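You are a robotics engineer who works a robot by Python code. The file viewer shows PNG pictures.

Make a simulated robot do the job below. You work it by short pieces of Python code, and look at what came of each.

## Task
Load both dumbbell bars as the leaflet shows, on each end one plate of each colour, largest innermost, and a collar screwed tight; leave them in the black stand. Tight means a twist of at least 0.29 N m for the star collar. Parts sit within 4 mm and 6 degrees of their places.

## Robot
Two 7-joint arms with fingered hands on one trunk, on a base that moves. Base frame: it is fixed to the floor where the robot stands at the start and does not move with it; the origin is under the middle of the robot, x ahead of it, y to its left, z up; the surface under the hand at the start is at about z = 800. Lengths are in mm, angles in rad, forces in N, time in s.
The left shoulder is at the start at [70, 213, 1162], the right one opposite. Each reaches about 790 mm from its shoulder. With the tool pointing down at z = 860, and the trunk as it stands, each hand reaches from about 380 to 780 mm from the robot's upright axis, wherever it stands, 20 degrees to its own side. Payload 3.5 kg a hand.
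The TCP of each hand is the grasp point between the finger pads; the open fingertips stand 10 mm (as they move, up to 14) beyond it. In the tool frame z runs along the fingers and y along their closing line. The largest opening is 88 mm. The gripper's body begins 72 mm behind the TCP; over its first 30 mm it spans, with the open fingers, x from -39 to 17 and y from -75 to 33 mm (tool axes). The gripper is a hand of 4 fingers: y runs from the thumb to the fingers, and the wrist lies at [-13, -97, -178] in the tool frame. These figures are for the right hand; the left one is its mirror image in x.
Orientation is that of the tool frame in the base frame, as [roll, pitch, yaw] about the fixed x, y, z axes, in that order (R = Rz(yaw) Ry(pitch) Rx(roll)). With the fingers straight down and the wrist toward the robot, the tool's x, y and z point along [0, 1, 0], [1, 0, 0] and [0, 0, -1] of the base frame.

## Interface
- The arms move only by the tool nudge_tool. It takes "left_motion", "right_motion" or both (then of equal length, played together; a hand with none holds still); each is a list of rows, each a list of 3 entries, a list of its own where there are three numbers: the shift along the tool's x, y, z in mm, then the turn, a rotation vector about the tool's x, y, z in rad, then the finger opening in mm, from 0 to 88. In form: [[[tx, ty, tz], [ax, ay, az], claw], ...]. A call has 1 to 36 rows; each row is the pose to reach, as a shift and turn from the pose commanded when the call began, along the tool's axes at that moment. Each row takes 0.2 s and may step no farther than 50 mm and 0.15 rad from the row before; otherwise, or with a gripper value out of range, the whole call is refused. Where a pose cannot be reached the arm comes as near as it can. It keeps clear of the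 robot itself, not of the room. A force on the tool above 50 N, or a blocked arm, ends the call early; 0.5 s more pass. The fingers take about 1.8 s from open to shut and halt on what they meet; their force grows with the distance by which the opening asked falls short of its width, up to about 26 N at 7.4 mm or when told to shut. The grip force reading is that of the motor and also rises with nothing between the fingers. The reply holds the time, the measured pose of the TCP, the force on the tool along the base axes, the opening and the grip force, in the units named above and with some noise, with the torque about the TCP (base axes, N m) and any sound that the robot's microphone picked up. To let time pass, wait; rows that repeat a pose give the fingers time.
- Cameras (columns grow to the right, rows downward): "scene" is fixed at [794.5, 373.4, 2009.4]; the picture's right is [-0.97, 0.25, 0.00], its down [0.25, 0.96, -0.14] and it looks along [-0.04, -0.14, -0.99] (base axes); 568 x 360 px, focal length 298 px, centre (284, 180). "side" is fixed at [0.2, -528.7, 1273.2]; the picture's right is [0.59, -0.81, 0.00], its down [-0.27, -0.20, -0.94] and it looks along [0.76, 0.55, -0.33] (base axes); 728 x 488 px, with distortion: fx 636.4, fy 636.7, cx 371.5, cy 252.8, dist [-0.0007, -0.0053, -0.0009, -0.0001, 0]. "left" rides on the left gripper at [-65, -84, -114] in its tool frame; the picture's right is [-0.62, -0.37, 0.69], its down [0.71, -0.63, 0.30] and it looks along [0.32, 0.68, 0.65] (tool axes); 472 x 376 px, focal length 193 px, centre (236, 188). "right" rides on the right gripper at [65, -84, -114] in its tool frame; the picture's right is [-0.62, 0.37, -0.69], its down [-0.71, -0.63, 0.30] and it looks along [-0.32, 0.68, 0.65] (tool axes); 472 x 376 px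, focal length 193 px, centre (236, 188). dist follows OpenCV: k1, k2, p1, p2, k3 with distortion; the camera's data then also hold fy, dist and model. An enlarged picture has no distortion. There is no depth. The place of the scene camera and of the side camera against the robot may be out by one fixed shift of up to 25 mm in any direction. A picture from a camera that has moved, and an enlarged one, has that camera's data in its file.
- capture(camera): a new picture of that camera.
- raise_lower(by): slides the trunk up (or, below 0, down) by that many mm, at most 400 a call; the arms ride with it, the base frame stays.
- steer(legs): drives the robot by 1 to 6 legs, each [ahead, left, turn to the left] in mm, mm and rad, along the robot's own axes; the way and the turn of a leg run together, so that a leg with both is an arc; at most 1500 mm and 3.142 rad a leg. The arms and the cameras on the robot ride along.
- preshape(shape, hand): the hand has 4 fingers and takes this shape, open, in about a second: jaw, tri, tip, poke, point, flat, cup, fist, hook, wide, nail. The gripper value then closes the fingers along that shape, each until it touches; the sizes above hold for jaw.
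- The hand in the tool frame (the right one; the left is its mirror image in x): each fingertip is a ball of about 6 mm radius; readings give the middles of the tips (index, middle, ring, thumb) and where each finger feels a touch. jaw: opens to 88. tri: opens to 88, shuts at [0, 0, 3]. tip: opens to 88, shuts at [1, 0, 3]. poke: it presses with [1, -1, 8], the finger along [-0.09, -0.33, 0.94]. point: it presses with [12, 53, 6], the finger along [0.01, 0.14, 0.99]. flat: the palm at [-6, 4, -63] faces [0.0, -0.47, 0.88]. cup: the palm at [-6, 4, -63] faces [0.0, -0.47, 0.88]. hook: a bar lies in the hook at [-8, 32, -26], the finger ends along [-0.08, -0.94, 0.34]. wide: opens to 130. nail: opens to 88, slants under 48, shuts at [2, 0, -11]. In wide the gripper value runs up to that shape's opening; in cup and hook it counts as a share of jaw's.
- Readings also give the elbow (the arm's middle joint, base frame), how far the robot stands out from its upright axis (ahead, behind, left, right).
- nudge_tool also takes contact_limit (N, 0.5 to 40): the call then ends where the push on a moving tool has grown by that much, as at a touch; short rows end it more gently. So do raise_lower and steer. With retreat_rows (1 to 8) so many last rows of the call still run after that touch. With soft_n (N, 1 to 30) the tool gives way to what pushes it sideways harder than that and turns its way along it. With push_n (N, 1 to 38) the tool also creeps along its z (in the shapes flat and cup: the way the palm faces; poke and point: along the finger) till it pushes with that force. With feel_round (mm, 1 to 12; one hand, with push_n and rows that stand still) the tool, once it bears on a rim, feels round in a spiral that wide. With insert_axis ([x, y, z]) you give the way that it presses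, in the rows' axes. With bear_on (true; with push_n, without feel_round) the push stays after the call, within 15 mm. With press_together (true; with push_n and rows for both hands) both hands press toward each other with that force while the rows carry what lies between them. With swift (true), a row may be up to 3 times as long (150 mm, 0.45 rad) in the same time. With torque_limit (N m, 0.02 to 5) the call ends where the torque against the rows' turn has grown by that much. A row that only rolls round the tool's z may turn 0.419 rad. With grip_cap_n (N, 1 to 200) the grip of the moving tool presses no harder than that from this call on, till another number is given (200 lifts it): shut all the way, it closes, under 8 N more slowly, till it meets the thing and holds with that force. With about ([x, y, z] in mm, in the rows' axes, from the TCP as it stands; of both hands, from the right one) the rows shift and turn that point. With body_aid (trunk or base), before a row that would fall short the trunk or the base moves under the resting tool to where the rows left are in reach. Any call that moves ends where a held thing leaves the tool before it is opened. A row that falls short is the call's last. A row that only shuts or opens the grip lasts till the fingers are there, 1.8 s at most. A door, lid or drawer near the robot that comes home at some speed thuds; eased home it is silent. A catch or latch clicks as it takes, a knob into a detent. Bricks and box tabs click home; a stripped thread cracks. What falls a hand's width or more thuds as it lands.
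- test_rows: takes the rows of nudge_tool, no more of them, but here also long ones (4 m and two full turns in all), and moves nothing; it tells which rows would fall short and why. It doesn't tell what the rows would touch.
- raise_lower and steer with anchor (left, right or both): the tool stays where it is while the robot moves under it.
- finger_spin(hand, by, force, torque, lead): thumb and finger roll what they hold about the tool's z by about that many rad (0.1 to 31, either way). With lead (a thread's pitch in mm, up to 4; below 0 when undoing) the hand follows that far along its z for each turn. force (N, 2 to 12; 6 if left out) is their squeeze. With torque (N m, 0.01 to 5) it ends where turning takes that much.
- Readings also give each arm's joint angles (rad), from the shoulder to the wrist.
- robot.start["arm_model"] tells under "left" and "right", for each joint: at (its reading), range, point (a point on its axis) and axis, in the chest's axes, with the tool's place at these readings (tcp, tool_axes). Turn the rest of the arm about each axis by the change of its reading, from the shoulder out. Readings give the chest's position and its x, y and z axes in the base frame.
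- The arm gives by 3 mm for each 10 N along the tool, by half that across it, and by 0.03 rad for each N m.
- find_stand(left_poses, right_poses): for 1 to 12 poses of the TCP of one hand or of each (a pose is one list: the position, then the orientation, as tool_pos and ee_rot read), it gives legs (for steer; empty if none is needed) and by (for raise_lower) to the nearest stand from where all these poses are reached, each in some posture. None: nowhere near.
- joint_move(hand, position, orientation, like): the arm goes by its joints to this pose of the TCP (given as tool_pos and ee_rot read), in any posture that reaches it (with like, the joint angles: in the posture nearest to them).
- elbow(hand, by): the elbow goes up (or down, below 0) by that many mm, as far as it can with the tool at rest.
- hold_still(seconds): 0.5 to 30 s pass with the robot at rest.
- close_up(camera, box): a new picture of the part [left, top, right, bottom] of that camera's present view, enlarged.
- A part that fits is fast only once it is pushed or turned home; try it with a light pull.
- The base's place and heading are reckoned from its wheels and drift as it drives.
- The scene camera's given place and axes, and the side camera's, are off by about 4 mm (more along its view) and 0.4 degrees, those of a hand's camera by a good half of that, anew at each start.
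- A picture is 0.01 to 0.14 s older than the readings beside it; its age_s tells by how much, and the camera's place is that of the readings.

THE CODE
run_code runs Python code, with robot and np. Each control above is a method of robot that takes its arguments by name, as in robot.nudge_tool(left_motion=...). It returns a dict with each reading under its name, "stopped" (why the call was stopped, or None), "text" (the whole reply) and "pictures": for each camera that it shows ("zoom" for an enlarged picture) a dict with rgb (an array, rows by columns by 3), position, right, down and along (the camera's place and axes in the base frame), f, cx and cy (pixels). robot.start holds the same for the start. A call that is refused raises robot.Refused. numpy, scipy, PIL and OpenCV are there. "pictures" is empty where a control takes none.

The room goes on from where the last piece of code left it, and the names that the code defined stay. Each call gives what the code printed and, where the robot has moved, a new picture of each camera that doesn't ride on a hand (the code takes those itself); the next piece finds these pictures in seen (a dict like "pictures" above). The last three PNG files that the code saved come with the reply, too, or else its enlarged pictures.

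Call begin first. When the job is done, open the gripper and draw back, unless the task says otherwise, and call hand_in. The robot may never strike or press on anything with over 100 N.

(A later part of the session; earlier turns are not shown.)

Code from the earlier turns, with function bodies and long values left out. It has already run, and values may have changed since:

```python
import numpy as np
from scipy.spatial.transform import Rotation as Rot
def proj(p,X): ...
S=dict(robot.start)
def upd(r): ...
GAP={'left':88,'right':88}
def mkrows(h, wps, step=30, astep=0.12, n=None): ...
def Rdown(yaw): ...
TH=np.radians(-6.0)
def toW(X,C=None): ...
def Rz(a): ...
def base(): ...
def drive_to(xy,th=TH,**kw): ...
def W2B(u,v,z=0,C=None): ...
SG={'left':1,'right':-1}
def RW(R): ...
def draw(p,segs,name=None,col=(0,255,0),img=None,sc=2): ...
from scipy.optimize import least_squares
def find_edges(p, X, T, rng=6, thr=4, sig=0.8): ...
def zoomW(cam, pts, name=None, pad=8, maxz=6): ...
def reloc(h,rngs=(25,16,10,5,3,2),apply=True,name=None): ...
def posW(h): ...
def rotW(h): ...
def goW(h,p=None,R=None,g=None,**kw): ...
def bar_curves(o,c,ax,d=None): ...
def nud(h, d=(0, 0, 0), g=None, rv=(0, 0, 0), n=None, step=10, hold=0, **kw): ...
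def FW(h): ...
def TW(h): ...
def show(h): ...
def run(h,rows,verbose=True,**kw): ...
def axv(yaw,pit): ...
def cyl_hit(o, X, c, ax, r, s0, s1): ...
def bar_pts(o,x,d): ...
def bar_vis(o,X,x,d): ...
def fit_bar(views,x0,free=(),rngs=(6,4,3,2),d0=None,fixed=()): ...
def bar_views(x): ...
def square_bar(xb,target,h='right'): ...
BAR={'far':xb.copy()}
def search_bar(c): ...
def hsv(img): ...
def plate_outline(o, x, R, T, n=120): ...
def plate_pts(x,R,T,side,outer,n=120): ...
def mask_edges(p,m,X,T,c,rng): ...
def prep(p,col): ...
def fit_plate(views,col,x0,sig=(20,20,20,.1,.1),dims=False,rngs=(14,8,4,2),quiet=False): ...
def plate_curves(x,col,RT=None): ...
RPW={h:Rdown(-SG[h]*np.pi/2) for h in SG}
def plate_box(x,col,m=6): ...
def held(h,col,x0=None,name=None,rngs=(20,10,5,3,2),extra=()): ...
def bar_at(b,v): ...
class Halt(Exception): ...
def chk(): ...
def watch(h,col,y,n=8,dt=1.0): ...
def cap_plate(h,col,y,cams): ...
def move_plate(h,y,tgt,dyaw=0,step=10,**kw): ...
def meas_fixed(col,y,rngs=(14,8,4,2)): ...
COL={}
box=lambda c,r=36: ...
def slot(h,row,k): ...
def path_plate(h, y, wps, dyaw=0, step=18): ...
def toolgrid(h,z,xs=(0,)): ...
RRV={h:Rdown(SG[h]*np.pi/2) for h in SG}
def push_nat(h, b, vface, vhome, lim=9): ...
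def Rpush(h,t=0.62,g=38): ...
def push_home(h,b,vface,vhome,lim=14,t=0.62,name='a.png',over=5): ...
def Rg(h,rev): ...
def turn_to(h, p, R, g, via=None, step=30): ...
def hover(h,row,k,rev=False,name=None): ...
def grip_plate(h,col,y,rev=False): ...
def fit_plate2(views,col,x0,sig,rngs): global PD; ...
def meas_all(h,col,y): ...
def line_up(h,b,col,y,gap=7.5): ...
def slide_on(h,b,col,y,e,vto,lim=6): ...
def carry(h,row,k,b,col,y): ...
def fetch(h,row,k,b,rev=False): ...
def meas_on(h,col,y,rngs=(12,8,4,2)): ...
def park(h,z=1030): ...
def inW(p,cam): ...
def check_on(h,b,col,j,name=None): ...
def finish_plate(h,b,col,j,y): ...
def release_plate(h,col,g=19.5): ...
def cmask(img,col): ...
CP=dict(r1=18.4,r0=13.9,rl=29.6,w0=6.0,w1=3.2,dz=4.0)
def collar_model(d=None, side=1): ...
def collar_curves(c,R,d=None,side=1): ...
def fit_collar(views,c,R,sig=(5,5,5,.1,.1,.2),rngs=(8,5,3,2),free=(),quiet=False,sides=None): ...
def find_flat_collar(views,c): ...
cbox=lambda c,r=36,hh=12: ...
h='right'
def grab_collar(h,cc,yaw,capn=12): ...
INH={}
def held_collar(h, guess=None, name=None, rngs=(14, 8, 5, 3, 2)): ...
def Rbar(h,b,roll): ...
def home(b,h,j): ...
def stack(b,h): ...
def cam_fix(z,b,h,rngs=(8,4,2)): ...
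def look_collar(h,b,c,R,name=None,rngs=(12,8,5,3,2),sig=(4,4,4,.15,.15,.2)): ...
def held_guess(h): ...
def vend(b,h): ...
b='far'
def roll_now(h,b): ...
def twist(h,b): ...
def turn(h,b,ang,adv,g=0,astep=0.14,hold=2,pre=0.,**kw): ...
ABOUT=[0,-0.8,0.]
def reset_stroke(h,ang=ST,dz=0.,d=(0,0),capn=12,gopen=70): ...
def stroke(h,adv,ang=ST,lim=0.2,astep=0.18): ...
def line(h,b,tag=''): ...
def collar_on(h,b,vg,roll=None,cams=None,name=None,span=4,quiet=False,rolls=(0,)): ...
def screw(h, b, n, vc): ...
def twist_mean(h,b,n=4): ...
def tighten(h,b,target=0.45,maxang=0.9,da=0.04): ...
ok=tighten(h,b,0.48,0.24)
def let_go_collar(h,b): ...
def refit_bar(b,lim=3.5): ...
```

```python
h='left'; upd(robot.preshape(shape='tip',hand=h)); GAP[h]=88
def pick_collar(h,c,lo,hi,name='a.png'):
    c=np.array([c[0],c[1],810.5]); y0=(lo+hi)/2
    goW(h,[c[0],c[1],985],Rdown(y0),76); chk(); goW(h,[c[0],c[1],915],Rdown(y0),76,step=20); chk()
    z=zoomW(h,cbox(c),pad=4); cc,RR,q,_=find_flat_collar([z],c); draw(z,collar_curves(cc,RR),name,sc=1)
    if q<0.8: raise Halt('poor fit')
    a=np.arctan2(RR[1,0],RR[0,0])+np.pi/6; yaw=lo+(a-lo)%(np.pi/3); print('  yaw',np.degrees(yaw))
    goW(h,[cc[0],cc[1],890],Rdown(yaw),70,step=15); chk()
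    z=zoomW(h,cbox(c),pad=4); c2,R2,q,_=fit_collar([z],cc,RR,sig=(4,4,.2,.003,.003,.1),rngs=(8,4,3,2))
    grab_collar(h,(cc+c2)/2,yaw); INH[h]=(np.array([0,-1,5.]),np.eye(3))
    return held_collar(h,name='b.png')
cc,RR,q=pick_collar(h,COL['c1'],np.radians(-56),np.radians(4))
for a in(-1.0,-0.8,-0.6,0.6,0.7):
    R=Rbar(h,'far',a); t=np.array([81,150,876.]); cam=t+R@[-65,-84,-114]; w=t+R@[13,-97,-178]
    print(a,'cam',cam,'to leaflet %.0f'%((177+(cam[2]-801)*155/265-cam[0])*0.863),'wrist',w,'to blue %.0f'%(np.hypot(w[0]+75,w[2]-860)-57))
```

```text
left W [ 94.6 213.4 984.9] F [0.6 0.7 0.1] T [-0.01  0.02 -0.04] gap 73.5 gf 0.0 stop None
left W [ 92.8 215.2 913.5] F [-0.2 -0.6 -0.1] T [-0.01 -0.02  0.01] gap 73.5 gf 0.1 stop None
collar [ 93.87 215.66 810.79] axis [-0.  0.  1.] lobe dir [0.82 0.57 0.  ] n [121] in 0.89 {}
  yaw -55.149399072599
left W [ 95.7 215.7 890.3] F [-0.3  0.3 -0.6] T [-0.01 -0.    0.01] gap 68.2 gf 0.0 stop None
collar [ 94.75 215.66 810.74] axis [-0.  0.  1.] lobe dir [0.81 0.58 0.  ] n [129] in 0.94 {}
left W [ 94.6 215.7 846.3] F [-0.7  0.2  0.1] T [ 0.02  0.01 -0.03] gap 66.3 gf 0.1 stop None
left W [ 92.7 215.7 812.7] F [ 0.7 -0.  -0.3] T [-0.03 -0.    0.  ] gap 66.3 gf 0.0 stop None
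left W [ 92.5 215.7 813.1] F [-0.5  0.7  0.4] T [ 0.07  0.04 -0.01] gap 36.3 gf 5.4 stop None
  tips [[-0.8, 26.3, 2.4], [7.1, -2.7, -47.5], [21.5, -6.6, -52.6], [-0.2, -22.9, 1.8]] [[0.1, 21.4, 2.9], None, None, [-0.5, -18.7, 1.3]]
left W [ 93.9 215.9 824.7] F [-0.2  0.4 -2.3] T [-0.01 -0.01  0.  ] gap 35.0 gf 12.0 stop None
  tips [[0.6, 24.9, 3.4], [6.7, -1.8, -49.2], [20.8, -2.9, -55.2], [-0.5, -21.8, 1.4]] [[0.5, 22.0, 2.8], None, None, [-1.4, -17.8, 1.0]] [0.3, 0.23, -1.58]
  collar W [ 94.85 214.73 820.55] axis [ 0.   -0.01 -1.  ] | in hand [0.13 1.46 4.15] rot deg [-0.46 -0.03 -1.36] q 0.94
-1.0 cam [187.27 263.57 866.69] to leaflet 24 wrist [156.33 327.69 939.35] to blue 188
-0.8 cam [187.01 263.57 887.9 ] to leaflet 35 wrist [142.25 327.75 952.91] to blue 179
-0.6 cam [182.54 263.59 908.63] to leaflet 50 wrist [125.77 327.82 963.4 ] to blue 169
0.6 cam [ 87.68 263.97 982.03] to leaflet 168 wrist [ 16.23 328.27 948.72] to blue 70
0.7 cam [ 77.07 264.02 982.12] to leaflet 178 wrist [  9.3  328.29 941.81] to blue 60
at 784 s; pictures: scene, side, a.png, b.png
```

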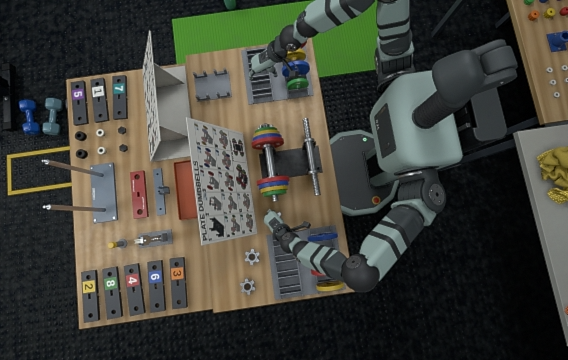

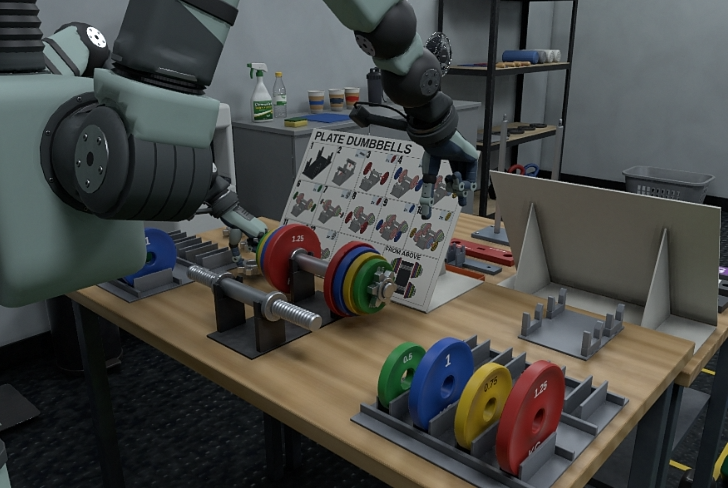

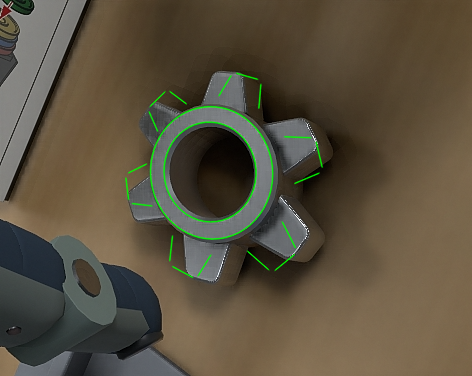

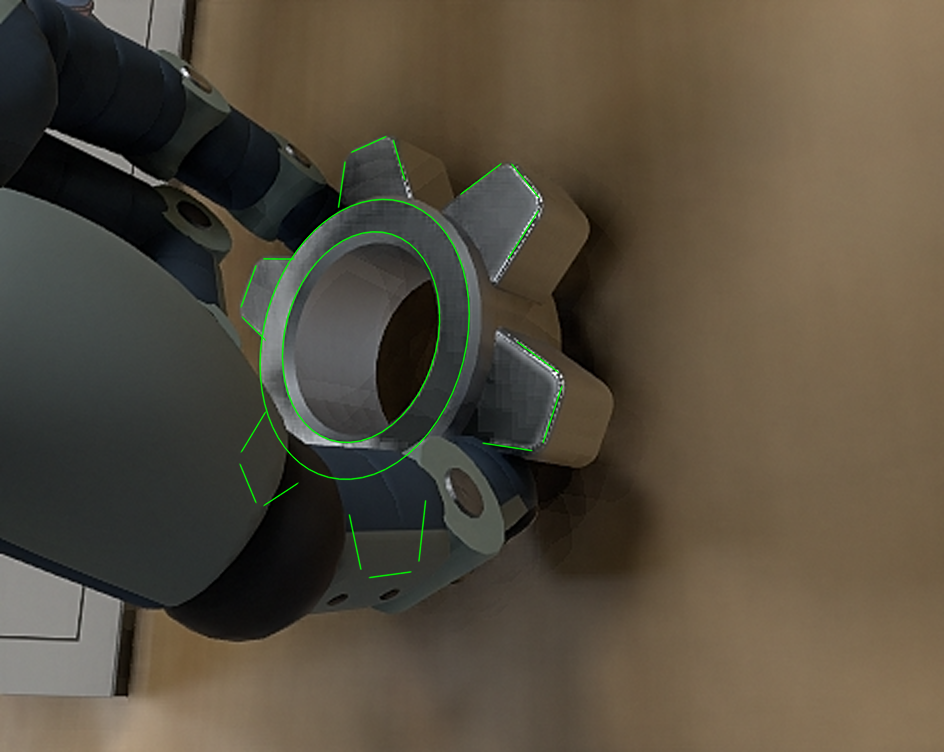

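```python
def fit_collar(views,c,R,sig=(5,5,5,.1,.1,.2),rngs=(8,5,3,2),free=(),quiet=False,sides=None):
    x=np.zeros(6); c=np.array(c,float); M={s:collar_model(CP,s) for s in(-1,1)}
    MX={s:np.concatenate(M[s]) for s in M}; MT={s:np.concatenate([np.gradient(l,axis=0) for l in M[s]]) for s in M}
    def pose(x): return c+x[:3],R@Rot.from_rotvec(x[3:6]).as_matrix()
    sg=np.array(sig,float); m=6
    for rng in rngs:
        obs=[]; cc,RR=pose(x); tot=0
        for p in views:
            side=1 if (np.array(p['position'])-cc)@RR[:,2]>0 else -1
            X=MX[side]@RR.T+cc;T=MT[side]@RR.T;T=T/np.linalg.norm(T,axis=1)[:,None]
            vi=np.where(~cyl_hit(np.array(p['position']),X,cc,RR[:,2],19.2,-9.8,9.8))[0]; tot+=len(vi)
            i,q,n,g=find_edges(p,X[vi],T[vi],rng,thr=4); obs.append((MX[side][vi[i]],q,n))
        def f(x):
            cc,RR=pose(x); return np.concatenate([((proj(p,o[0]@RR.T+cc)-o[1])*o[2]).sum(1)/1.5 for p,o in zip(views,obs)]+[x/sg])
        def loss(z):
            fs=max(.8,rng/4)**2/2.25; r=np.empty((3,len(z))); t=1+z/fs; r[0]=fs*np.log(t);r[1]=1/t;r[2]=-1/t**2/fs
            r[0,-m:]=z[-m:];r[1,-m:]=1;r[2,-m:]=0; return r
        r=least_squares(f,x,loss=loss,x_scale=[1,1,1,.03,.03,.03],max_nfev=30); x=r.x
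    cc,RR=pose(x); q=float(np.sum(np.abs(r.fun[:-m])<0.7)/tot)
    if not quiet: print('collar',cc,'axis',RR[:,2],'lobe dir',RR[:,0],'q %.2f'%q)
    return cc,RR,q,x
def look_collar(h,b,c,R,name=None):
    pts=[c+R@[a,b_,k] for a in(-32,32) for b_ in(-32,32) for k in(-10,10)]+plate_box(stack(b,h)[2][1],'yellow',3)
    z=zoomW(h,pts,pad=2); z2,x,ql=cam_fix(z,b,h); best=None
    for d in[(0,0,0),(1.5,0,0),(-1.5,0,0),(0,1.5,0),(0,-1.5,0),(0,0,2),(0,0,-2)]:
        r=fit_collar([z2],c+x[:3]+R@d,R,sig=(1.5,1.5,1.5,.04,.04,.1),rngs=(8,5,3,2),quiet=True)
        if best is None or r[2]>best[2]: best=r
    cc,RR,q,_=best
    ax=axv(*BAR[b][3:])*-SG[h]; e=bar_at(b,cc[1])-cc; tilt=np.cross(RR[:,2],ax)
    print('  cam shift',x[:3],ql,'| collar',cc,'to axis',e,'tilt deg',np.degrees(tilt),'q %.2f'%q,'front past end %.1f'%((vend(b,h)-(cc[1]-SG[h]*10))*SG[h]))
    if name: draw(z2,collar_curves(cc,RR,side=-1)+[l for c_,y in stack(b,h)[2:] for l in plate_curves(y,c_)[::2]],name)
    return cc,RR,e,tilt,q,x
b='far'
nud(h,[0,0,70],step=10); chk()
goW(h,[85,225,935],Rdown(-0.5),0,step=20); chk()
goW(h,[82,210,915],Rbar(h,b,0.0),0,step=20,astep=0.1); chk()
goW(h,[82,200,900],Rbar(h,b,-0.65),0,step=20,astep=0.1); chk()
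held_collar(h); R0=Rbar(h,b,-0.65); t=bar_at(b,vend(b,h)+SG[h]*18)
goW(h,t-R0@INH[h][0]+[0,8,0],R0,0,step=10); chk()
goW(h,t-R0@INH[h][0],R0,0,step=4,contact_limit=3); chk()
cc,RR,e,tilt,q,x=look_collar(h,b,*held_guess(h),name='a.png')
zc=zoomW('scene',cbox(cc,50,50)); draw(zc,collar_curves(cc,RR,side=1)+collar_curves(cc,RR,side=-1),'c.png');
```

```text
left W [ 94.5 215.1 893.6] F [ 0.3  0.8 -1.8] T [-0.03 -0.01 -0.01] gap 35.0 gf 12.3 stop None
left W [ 84.1 226.2 934.2] F [ 0.1  0.3 -2.2] T [ 0.05 -0.   -0.03] gap 35.0 gf 12.3 stop None
left W [ 82.5 209.4 916.1] F [ 0.5 -0.6 -2. ] T [0.01 0.   0.03] gap 34.6 gf 12.2 stop None
left W [ 83.5 199.7 901.6] F [-0.5 -0.8 -2.3] T [-0.01 -0.   -0.02] gap 34.6 gf 11.6 stop None
  collar W [ 81.45 194.68 900.34] axis [-0.02 -1.   -0.  ] | in hand [0.83 2.18 5.03] rot deg [-0.11  0.18  0.13] q 0.61
left W [ 80.8 183.4 874.7] F [-0.1  0.2 -1.3] T [ 0.01 -0.03  0.01] gap 34.6 gf 11.7 stop None
left W [ 84.9 174.  878.8] F [ 0.2 -0.2 -2.3] T [ 0.   -0.01  0.01] gap 34.0 gf 12.1 stop None
  cam shift [ 0.95 -0.49 -0.58] (178, 0.5730337078651685) | collar [ 82.64 169.09 875.95] to axis [-1.2   0.    0.11] tilt deg [-1.09  0.    0.28] q 0.56 front past end -7.8
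at 797 s; pictures: scene, side, a.png, c.png
```

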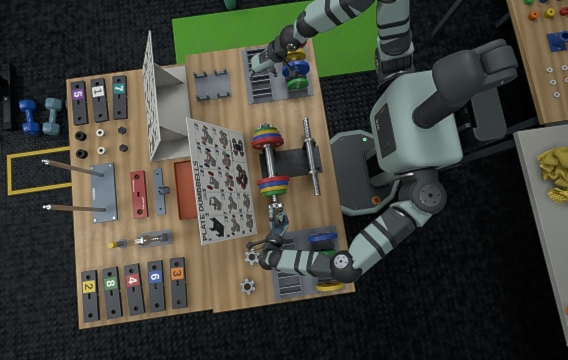

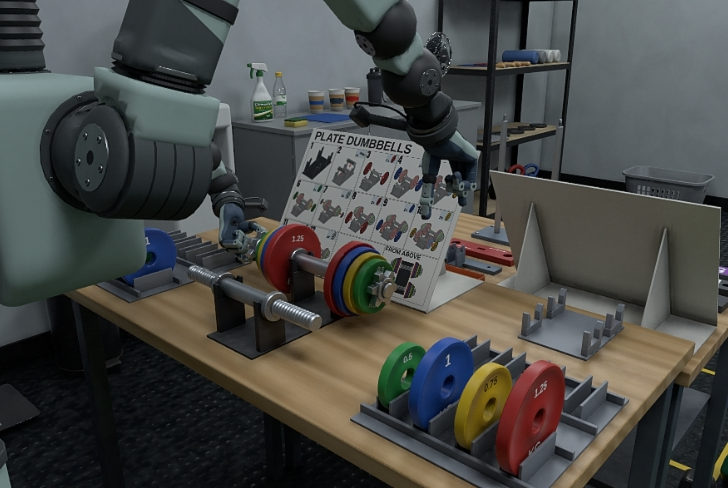

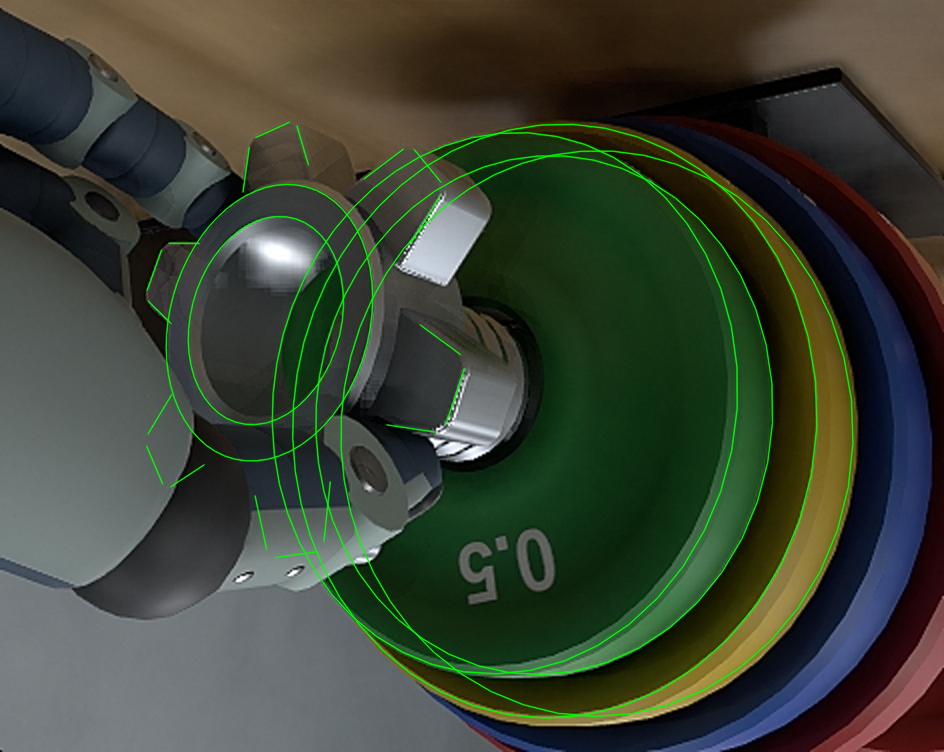

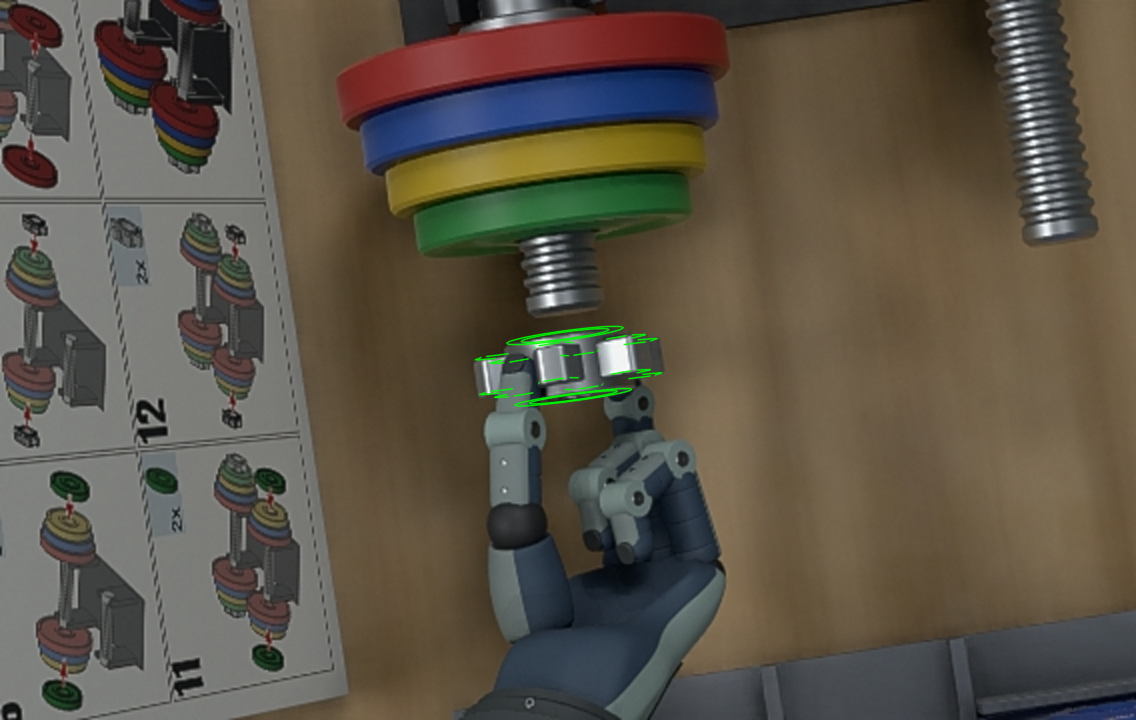

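```python
ABOUT=[0.3,1.5,0.]
def start_collar(h,b,cc,e,total):
    s=SG[h]; d=abs(cc[1]-vend(b,h))-10
    nud(h,[e[0],-s*(d-3.5),e[2]],n=3); chk()
    cc,RR,e,tilt,q,x=look_collar(h,b,*held_guess(h))
    nud(h,[e[0]*.7,0,e[2]*.7],n=1)
    nud(h,[0,-s*9,0],step=0.8,contact_limit=3.5); nud(h,hold=3); print(S[h+'_mean force'])
    cc,RR,e,tilt,q,x=look_collar(h,b,*held_guess(h))
    run(h,[[[0,0,1.0],[0,0,0],0.]],verbose=False)
    stroke(h,total*6/(2*np.pi),ang=total,astep=0.12); line(h,b,'turn '); chk()
    c2,R2,e,tilt,q,x=look_collar(h,b,*held_guess(h))
    nud(h,[0,s*3,0],n=2,hold=3); F=Rz(-TH)@np.array(S[h+'_mean force']); print('pull',F)
    c3,R3,e,tilt,q,x=look_collar(h,b,c2-x[:3],R2,name='a.png')
    nud(h,[0,-s*2,0],n=1,hold=2)
    return c3,F
cc,F=start_collar(h,b,cc,e,1.2)
zc=zoomW('scene',cbox(cc,50,50),'c.png')
```

```text
left W [ 82.8 169.3 877.9] F [-0.5 -0.5 -1.1] T [0.01 0.   0.01] gap 34.0 gf 12.3 stop None
  cam shift [ 1.42  0.36 -0.29] (180, 0.5722222222222222) | collar [ 81.18 165.31 875.48] to axis [0.24 0.   0.57] tilt deg [-0.7  0.   0.9] q 0.57 front past end -4.0
left W [ 83.3 169.9 878.4] F [-0.2  0.3 -1.3] T [ 0.03 -0.04  0.02] gap 34.3 gf 12.0 stop None
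  | ["stopped in row 12 (left hand): the force on the tool changed by as much as was asked; the commanded pose now lies on the row's line, as far along as the tool got"]
left W [ 83.  164.  878.5] F [-0.7  1.1 -0.1] T [ 0.04 -0.08 -0.06] gap 35.5 gf 11.9 stop stopped in row 12 (left hand): the force on the tool changed by as much as was asked; the commanded pose now lies on the row's line, as far along as the tool got
left W [ 83.  164.  878.4] F [-1.   1.1 -0.3] T [ 0.03 -0.03 -0.05] gap 35.5 gf 12.1 stop None
[-1.52, 2.17, -0.23]
  cam shift [ 0.22  0.2  -0.73] (175, 0.5657142857142857) | collar [ 80.57 160.02 875.91] to axis [0.84 0.   0.15] tilt deg [-0.04  0.    0.78] q 0.61 front past end 1.3
turn  roll 0.54 p [ 79.8 163.8 878.1] F [-1.6  2.7 -1.5] twist -0.03 gap 35.0 gf 12.5 
  cam shift [ 1.28 -0.67 -0.77] (190, 0.5578947368421052) | collar [ 81.31 159.15 875.49] to axis [0.09 0.   0.56] tilt deg [-0.89  0.   -0.52] q 0.61 front past end 2.2
left W [ 80.6 162.6 879.1] F [-3.6 -1.8 -2.1] T [ 0.02  0.05 -0.02] gap 35.0 gf 12.5 stop None
pull [-2.31 -0.51 -2.95]
  cam shift [-0.02  0.25 -0.88] (185, 0.5837837837837838) | collar [ 81.4  159.14 875.59] to axis [0.01 0.   0.47] tilt deg [-0.78  0.   -0.61] q 0.63 front past end 2.2
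left W [ 80.8 162.2 879.2] F [-2.1  1.6 -3.2] T [0.02 0.02 0.  ] gap 35.0 gf 12.0 stop None
at 807 s; pictures: scene, side, a.png, c.png
```

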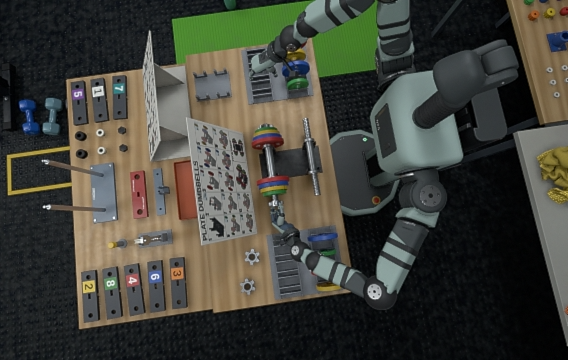

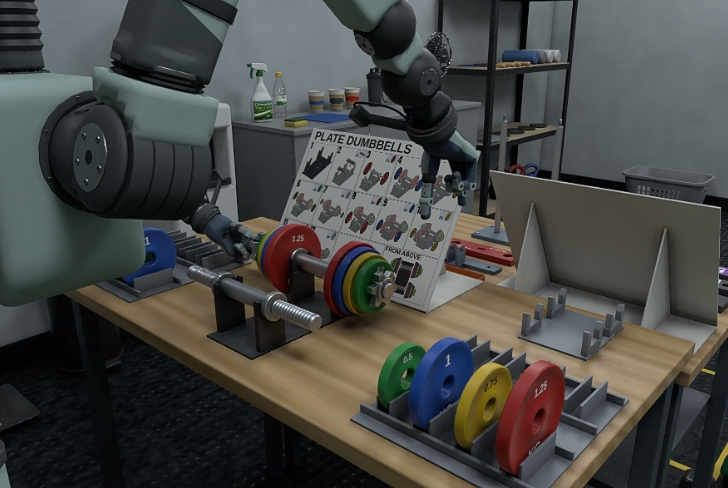

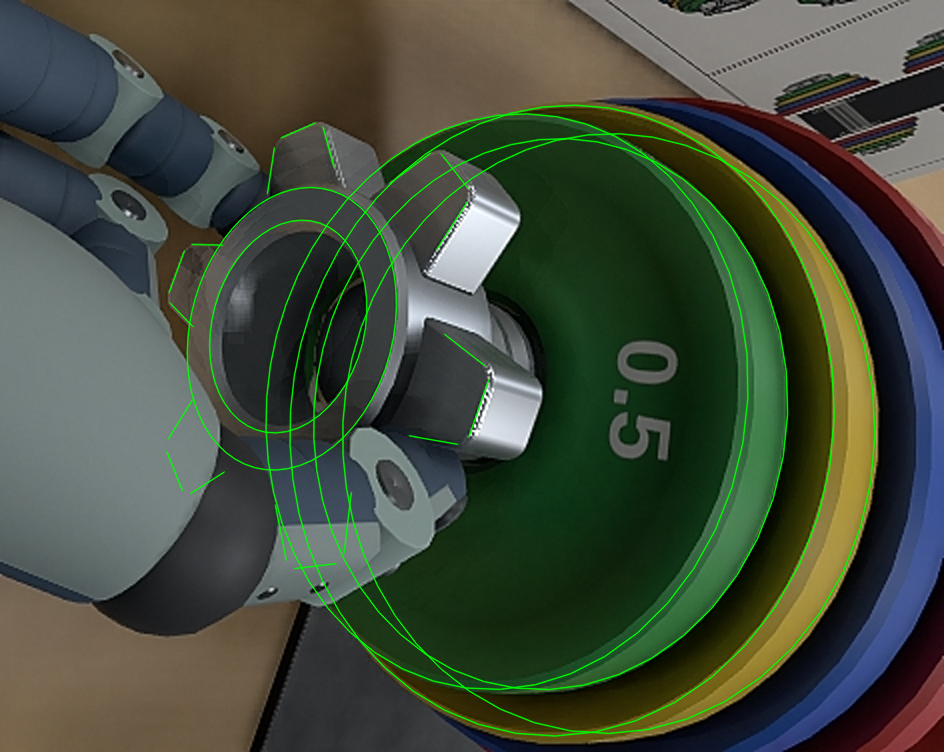

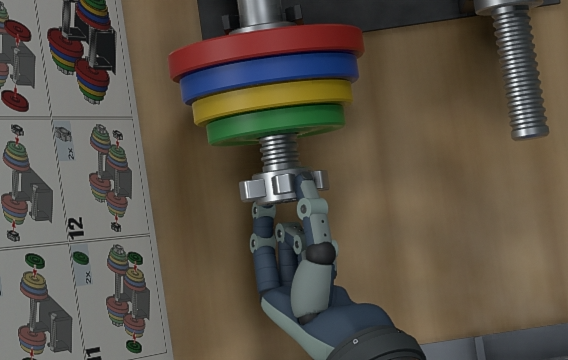

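```python
nud(h,[-0.4,5,-0.3],n=3,hold=3); F=Rz(-TH)@np.array(S[h+'_mean force']); print('pull',F)
c3,a,q=collar_on(h,b,159.1,span=2)
nud(h,[0,-3.5,0],n=2,hold=2)
if F[1]<-1.8 and c3[1]<160:
    reset_stroke(h,dz=-0.5); chk()
    vc,st=screw(h,b,7,c3[1]); cc,a,q=collar_on(h,b,vc,span=2)
    vc,st=screw(h,b,7,cc[1]); cc,a,q=collar_on(h,b,vc,span=2,name='a.png')
```

```text
left W [ 80.2 163.2 878. ] F [-0.3 -5.5 -3.3] T [ 0.05  0.06 -0.01] gap 34.7 gf 12.2 stop None
pull [-0.62 -5.24 -3.28]
  collar v 159.58 roll 0.538 q 0.57  gap to plate 22.94  hand behind it 3.6
left W [ 80.1 163.  877.9] F [-1.8 -2.1 -1.9] T [-0.01  0.03 -0.02] gap 34.2 gf 11.8 stop None
turn  roll 0.55 p [ 80.8 161.6 880.3] F [-2.1 -0.7  0.5] twist -0.07 gap 35.7 gf 11.5 
turn  roll 0.55 p [ 80.4 158.5 877.3] F [-0.1 -1.  -0.4] twist -0.04 gap 36.4 gf 9.0 
  collar v 152.65 roll -0.508 q 0.51  gap to plate 16.01  hand behind it 5.9
turn  roll 0.55 p [ 78.9 153.  879.2] F [-1.3 -2.7  0.2] twist -0.04 gap 35.5 gf 12.0 
turn  roll 0.55 p [ 79.8 150.3 877.7] F [-0.8 -1.5  0.2] twist -0.08 gap 36.4 gf 7.9 
  collar v 145.86 roll -0.508 q 0.52  gap to plate 9.22  hand behind it 3.7
at 923 s; pictures: scene, side, a.png
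```

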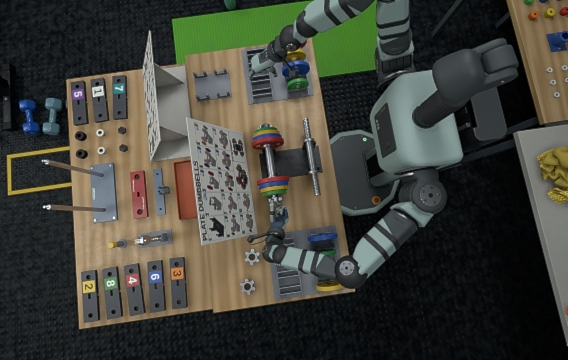

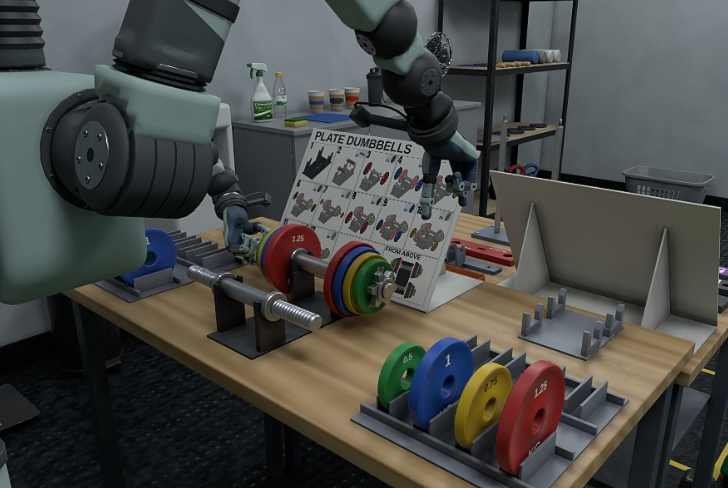

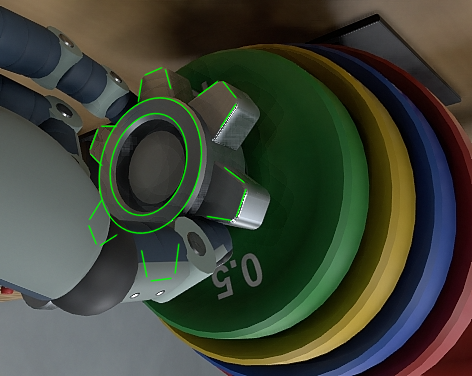

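```python
vc,st=screw(h,b,7,cc[1]); cc,a,q=collar_on(h,b,vc,span=2)
def last_strokes(h,b):
    for i in range(5):
        stroke(h,1.0,lim=0.15,astep=0.07); line(h,b,'turn ')
        if S['stopped'] or twist(h,b)<-0.15: return True
        reset_stroke(h,capn=13); chk(); nud(h,hold=2)
    return False
if not st: last_strokes(h,b)
print(twist_mean(h,b),S[h+'_fingertips'],S.get(h+'_touch'))
cc,a,q=collar_on(h,b,home(b,h,4)+10,name='a.png',rolls=(0,-0.15,-0.3),span=0); zoomW('scene',cbox(cc,50,50),'c.png');
```

```text
turn  roll 0.55 p [ 80.4 148.6 878.5] F [-0.3 -1.7  0.4] twist -0.04 gap 35.7 gf 10.3 
turn  roll 0.54 p [ 79.9 144.9 880.3] F [-1.  -1.3 -0.1] twist -0.07 gap 35.7 gf 12.1 
  collar v 139.00 roll -0.533 q 0.62  gap to plate 2.37  hand behind it 6.1
turn  roll 0.55 p [ 78.7 143.9 878. ] F [ 1.5  0.5 -0.1] twist -0.05 gap 35.4 gf 12.2 
left W [ 81.9 142.  878.3] F [ 1.1 -0.9 -1. ] T [0.03 0.03 0.  ] gap 37.7 gf 5.7 stop None
turn  roll 0.54 p [ 79.7 140.2 879.8] F [ 0.1 -1.2  0.3] twist -0.06 gap 35.3 gf 12.7 
left W [ 81.3 141.8 878.6] F [ 1.5  0.3 -0.5] T [-0.04  0.01  0.08] gap 36.8 gf 5.6 stop None
  | ['stopped in row 5 (left hand): the torque grew by the amount asked; the commanded pose is now the measured one']
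turn  roll -0.21 p [ 79.8 141.5 878.6] F [ 1.6  0.  -0.1] twist -0.12 gap 33.3 gf 13.0 stopped in row 5 (left hand): the torque grew by the amount asked; the commanded pose is now the measured one
-0.077540968271936 [[0.6, 25.0, 2.8], [7.0, -1.9, -49.7], [21.1, -2.4, -55.6], [0.7, -18.8, 1.7]] [[0.6, 22.2, 3.2], None, None, [0.7, -16.8, 1.7]]
  collar v 136.86 roll -0.228 q 0.52  gap to plate 0.22  hand behind it 4.7
at 998 s; pictures: scene, side, a.png, c.png
```

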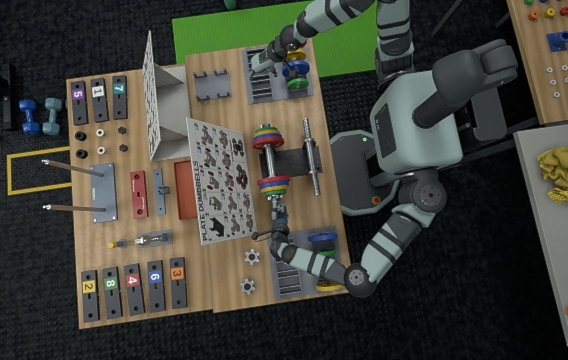

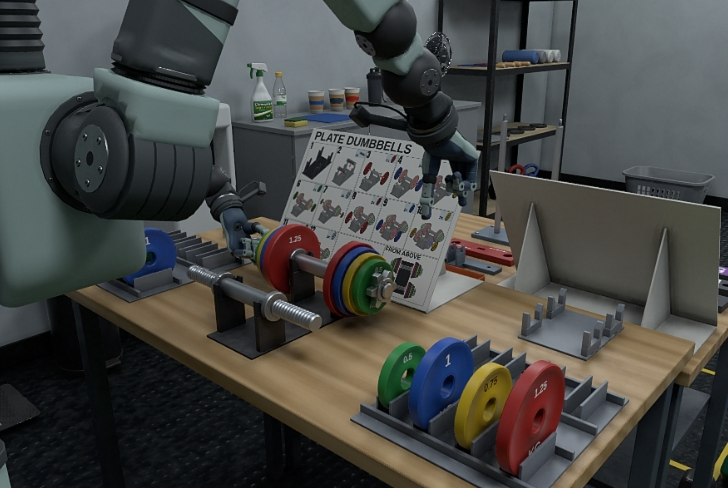

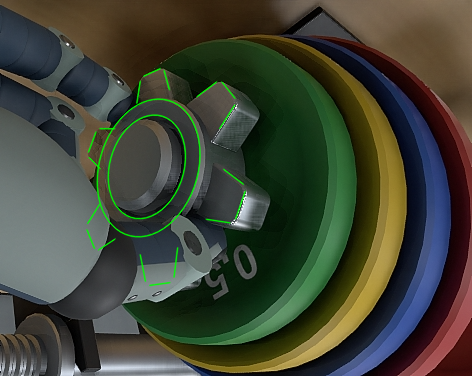

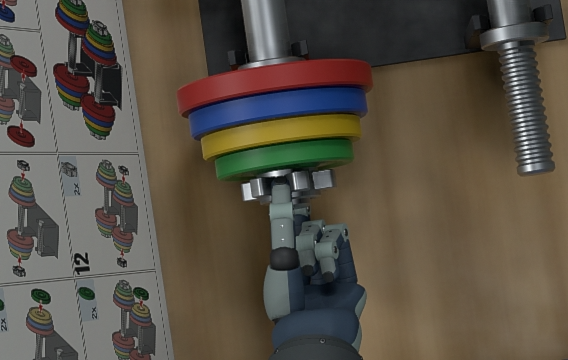

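```python
h='left';b='far'
print(ABOUT, roll_now(h,b), twist_mean(h,b), S[h+'_finger_gap'],S[h+'_grasp_force'])
run(h,[[[0,0,0],[0,0,0],0.]]*3,verbose=False,about=ABOUT,grip_cap_n=20)
print(roll_now(h,b), twist_mean(h,b), S[h+'_finger_gap'],S[h+'_grasp_force'])
ok=tighten(h,b,0.48,maxang=0.4); print(ok)
```

```text
[0.3, 1.5, 0.0] -0.20902088261855345 -0.0429304971865454 34.3 9.6
-0.21100833739552136 -0.07317404218087188 31.2 19.9
  roll -0.17 twist 0.14 F [-2.6  0.9  0.5] gap 31.2 gf 20.2 tips x -1.6 -4.1
  roll -0.13 twist 0.14 F [-0.8  0.7  0.1] gap 29.8 gf 20.4 tips x 0.7 -5.3
  roll -0.09 twist 0.16 F [-0.1  0.1  0.1] gap 30.2 gf 19.9 tips x 0.6 -0.8
  roll -0.05 twist 0.19 F [-0.5  0.6  0.4] gap 30.2 gf 20.1 tips x 0.9 -0.8
  roll -0.01 twist 0.15 F [-0.4  1.1  0.1] gap 29.9 gf 20.1 tips x 0.9 0.2
  roll 0.03 twist 0.14 F [-2.7  0.7 -0.3] gap 29.8 gf 19.9 tips x 0.9 0.2
  roll 0.06 twist 0.18 F [-1.7  0.8 -0.2] gap 29.8 gf 20.0 tips x 0.9 0.2
  roll 0.10 twist 0.24 F [-3.2  1.2  0.2] gap 29.6 gf 20.0 tips x 0.9 -0.1
  roll 0.14 twist 0.28 F [-2.9  1.1 -0. ] gap 29.5 gf 20.1 tips x 1.0 -0.9
  roll 0.18 twist 0.28 F [-3.3  0.7  0. ] gap 29.5 gf 20.1 tips x 1.0 -0.9
  roll 0.22 twist 0.38 F [-3.8  1.4  0. ] gap 29.5 gf 20.2 tips x 1.0 -0.9
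False
at 1012 s; pictures: scene, side
```

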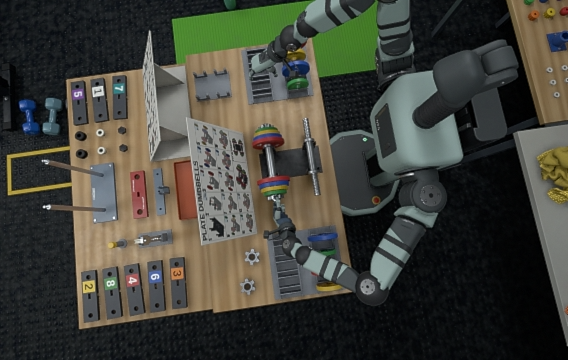

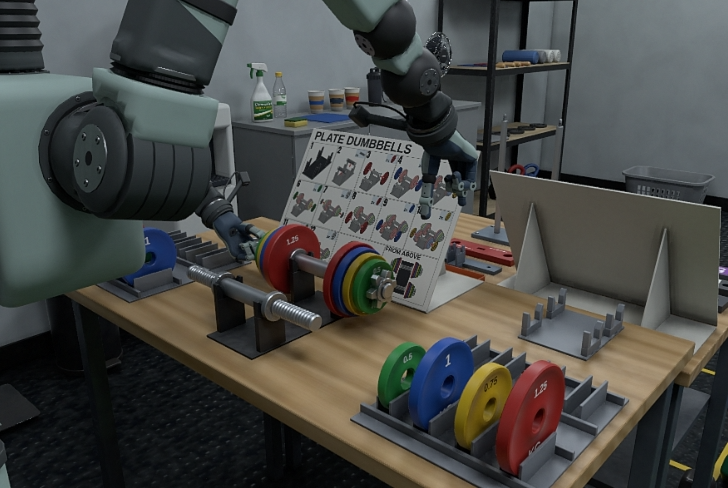

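```python
print(twist_mean(h,b))
ok=tighten(h,b,0.48,maxang=0.28); print(ok)
print(twist_mean(h,b))
```

```text
-0.2907979390062039
  roll 0.26 twist 0.37 F [-2.6  0.5 -0.2] gap 29.6 gf 19.9 tips x 1.4 -0.4
  roll 0.29 twist 0.43 F [-2.3  0.8 -0. ] gap 29.5 gf 20.3 tips x 1.4 -0.9
  roll 0.33 twist 0.54 F [-3.4  1.1 -0.1] gap 29.5 gf 19.8 tips x 1.4 -0.9
True
-0.47570802722100125
at 1018 s; pictures: scene, side
```

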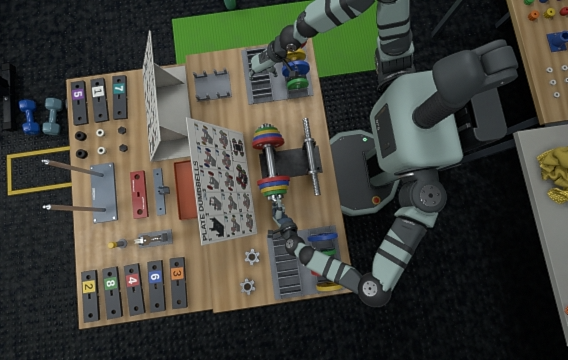

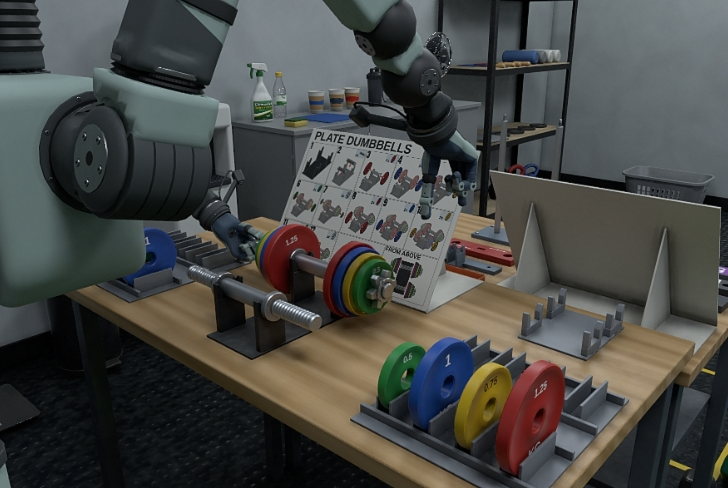

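```python
let_go_collar(h,b)
print(BAR)
refit_bar('far'); refit_bar('near'); print(BAR)
```

```text
left W [ 81.6 140.2 879.6] F [ 2.3 -0.6 -0.1] T [-0.02  0.27  0.05] gap 29.5 gf 20.0 stop None
left W [ 79.7 142.1 879.7] F [-0.4  0.4 -0.1] T [-0.01  0.02  0.04] gap 69.1 gf 0.1 stop None
left W [ 79.9 174.2 879.3] F [-0.3 -0.1  1. ] T [-0.02 -0.01  0.  ] gap 69.1 gf 0.1 stop None
left W [ 79.3 194.9 972.3] F [-0.3  0.1 -0.8] T [0.01 0.02 0.  ] gap 69.1 gf 0.2 stop None
{'far': array([ 80.75,  -1.46, 876.14,  -0.  ,  -0.  ]), 'near': array([-79.72,  -0.66, 875.95,   0.  ,  -0.  ])}
bar c [ 79.3   -1.51 876.14] yaw,pitch deg [-0.16 -0.03] n 434 in 0.73 {}
bar c [-79.71  -0.75 875.95] yaw,pitch deg [ 0.18 -0.01] n 781 in 0.85 {}
{'far': array([ 79.3 ,  -1.51, 876.14,  -0.  ,  -0.  ]), 'near': array([-79.71,  -0.75, 875.95,   0.  ,  -0.  ])}
at 1024 s; pictures: scene, side, 1254_zoom.png, 1256_zoom.png, 1258_zoom.png
```

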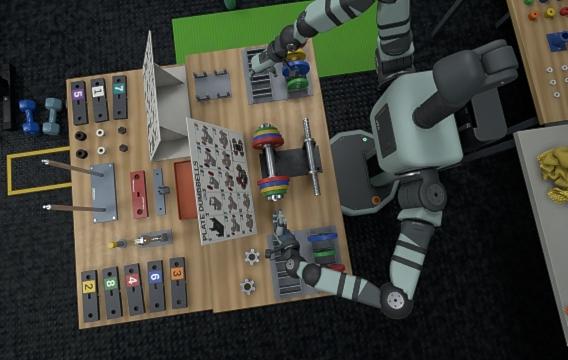

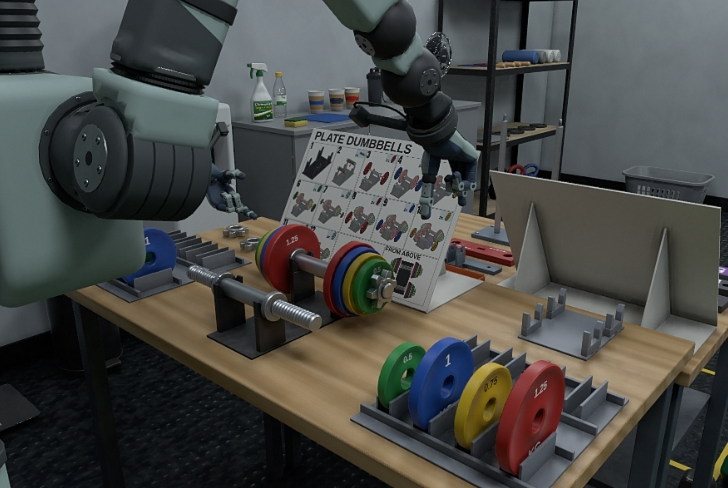

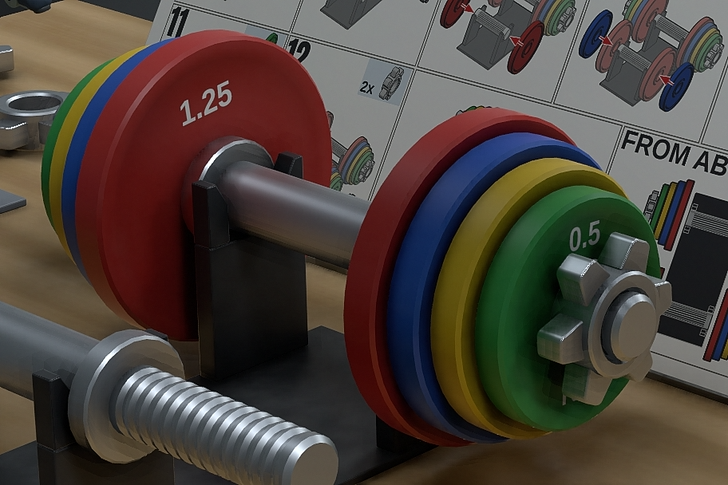

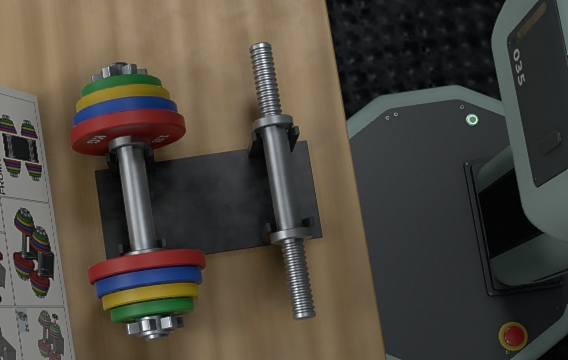

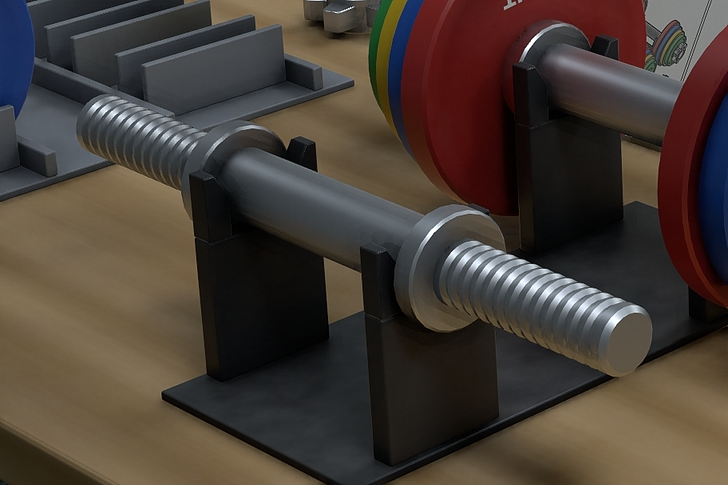

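```python
for hh in('left','right'):
    upd(robot.preshape(shape='jaw',hand=hh)); GAP[hh]=88
park('left')
print(toW(np.r_[base()[:2],0]),S['chest position'],S['stands out'],S['trunk travel left (down, up)'])
def tshort(h,wps):
    r=robot.test_rows(**{h+'_motion':mkrows(h,[(W2B(*p),RW(R),g) for p,R,g in wps],200,0.6)}); print(h,r['text'][:700])
for h in('right','left'):
    s=SG[h]; kr=3 if h=='right' else 2
    Rp,mid=Rpush(h)
    v=s*(308+59.3*kr)
    tshort(h,[([-78,v,975],RPW[h],38),([-78,v,900],RPW[h],38),([-78,v,1030],RPW[h],38),([-80,s*235,1030],RPW[h],38),([-80,s*185,910],RPW[h],38),([-80,s*75,910],RPW[h],38),([-80,s*75,990],RPW[h],38),([-80,s*120,980],Rp,38),([-80,s*120,880],Rp,38),([-80,s*90,880],Rp,38)])
    tshort(h,[([-72,s*308,975],RRV[h],38),([-72,s*308,880],RRV[h],38),([-72,s*486,880],RRV[h],38),([-80,s*235,1000],RRV[h],38),([-80,s*185,905],RRV[h],38),([-80,s*110,905],RRV[h],38),([-80,s*110,990],RRV[h],38),([-80,s*140,980],Rp,38),([-80,s*140,880],Rp,38),([-80,s*100,880],Rp,38)])
```

```text
left W [  40.9  300.4 1027.2] F [ 0.1 -0.2  0.9] T [-0.    0.02  0.  ] gap 38.5 gf 0.1 stop None
[-414.59    5.17    0.  ] [311.3, 226.4, 1151.9] [541.0, 265.0, 352.0, 332.0] [-715.0, 125.0]
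right right hand would fall short: row 12, 13, 14, 15 (row 12: joint 4 at its end (1 is at the shoulder); short by 12.0 mm and 0.454 rad; the last pose is in reach with the trunk moved by 50.0 mm; with body_aid the robot looks for a place from which the rows are in reach)
right fingertips at the last pose, as now bent (base frame): [[682.0, 89.0, 882.0], [679.0, 78.0, 873.0], [678.0, 65.0, 868.0], [583.0, 105.0, 880.0]]
right right hand would fall short: row 12, 13, 14, 15 (row 12: joint 4 at its end (1 is at the shoulder); short by 12.0 mm and 0.559 rad; the last pose is in reach with the trunk moved by 50.0 mm; with body_aid the robot looks for a place from which the rows are in reach)
right fingertips at the last pose, as now bent (base frame): [[681.0, 79.0, 882.0], [678.0, 68.0, 873.0], [677.0, 55.0, 867.0], [582.0, 95.0, 880.0]]
left left hand would fall short: row 14, 15, 16, 17 (row 14: joint 4 at its end (1 is at the shoulder); short by 13.0 mm and 0.489 rad; the last pose is in reach with the trunk moved by 50.0 mm; with body_aid the robot looks for a place from which the rows are in reach)
left fingertips at the last pose, as now bent (base frame): [[677.0, 267.0, 881.0], [677.0, 279.0, 873.0], [678.0, 292.0, 868.0], [627.0, 272.0, 879.0]]
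left left hand would fall short: row 10, 11, 12, 13 (row 10: joint 4 at its end (1 is at the shoulder); short by 11.0 mm and 0.524 rad; the last pose is in reach with the trunk moved by 50.0 mm; with body_aid the robot looks for a place from which the rows are in reach)
left fingertips at the last pose, as now bent (base frame): [[678.0, 277.0, 881.0], [678.0, 289.0, 873.0], [679.0, 302.0, 868.0], [628.0, 282.0, 879.0]]
at 1031 s; pictures: scene, side
```

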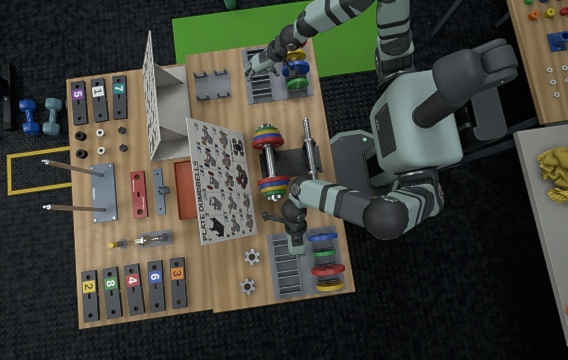

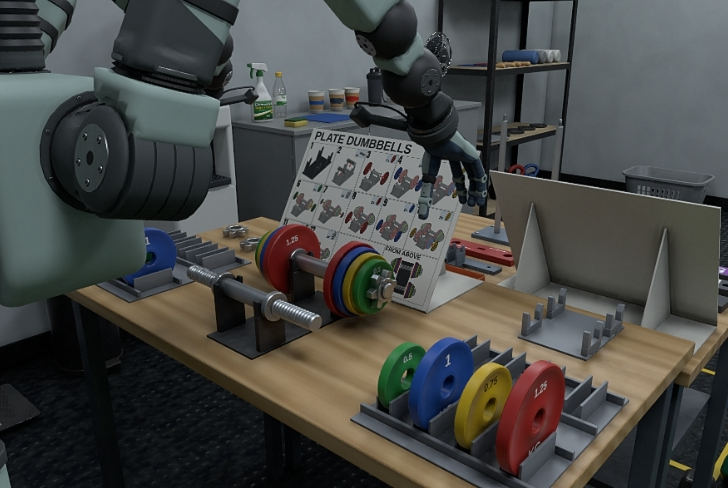

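```python
print(toW([0,0,0]))
drive_to(W2B(-565,0),TH); chk()
print(posW('left'),posW('right'))
goW('left',[-40,230,1040],Rdown(-np.pi/2),38,astep=0.14); chk()
y,q=reloc('left',name='a.png')
y,q=reloc('left',rngs=(5,3,2),apply=False)
```

```text
[-696.73 -255.55    0.  ]
base [158.1  241.4   -0.12] stop None chest [160.5, 237.5, 1151.9] [0.993, -0.1182, -0.0023]
[-109.71  293.52 1027.8 ] [ -91.53 -277.36 1040.  ]
left W [ -39.4  231.8 1039.9] F [-0.6 -0.5 -0.2] T [ 0.   -0.01  0.  ] gap 38.5 gf 0.1 stop None
reloc left du,dv [-1.21  0.67] dyaw deg -0.10 dz 0.13 (568, 0.7200704225352113)
reloc left du,dv [0.   0.03] dyaw deg 0.02 dz 0.02 (575, 0.7426086956521739)
at 1043 s; pictures: scene, side, a.png
```

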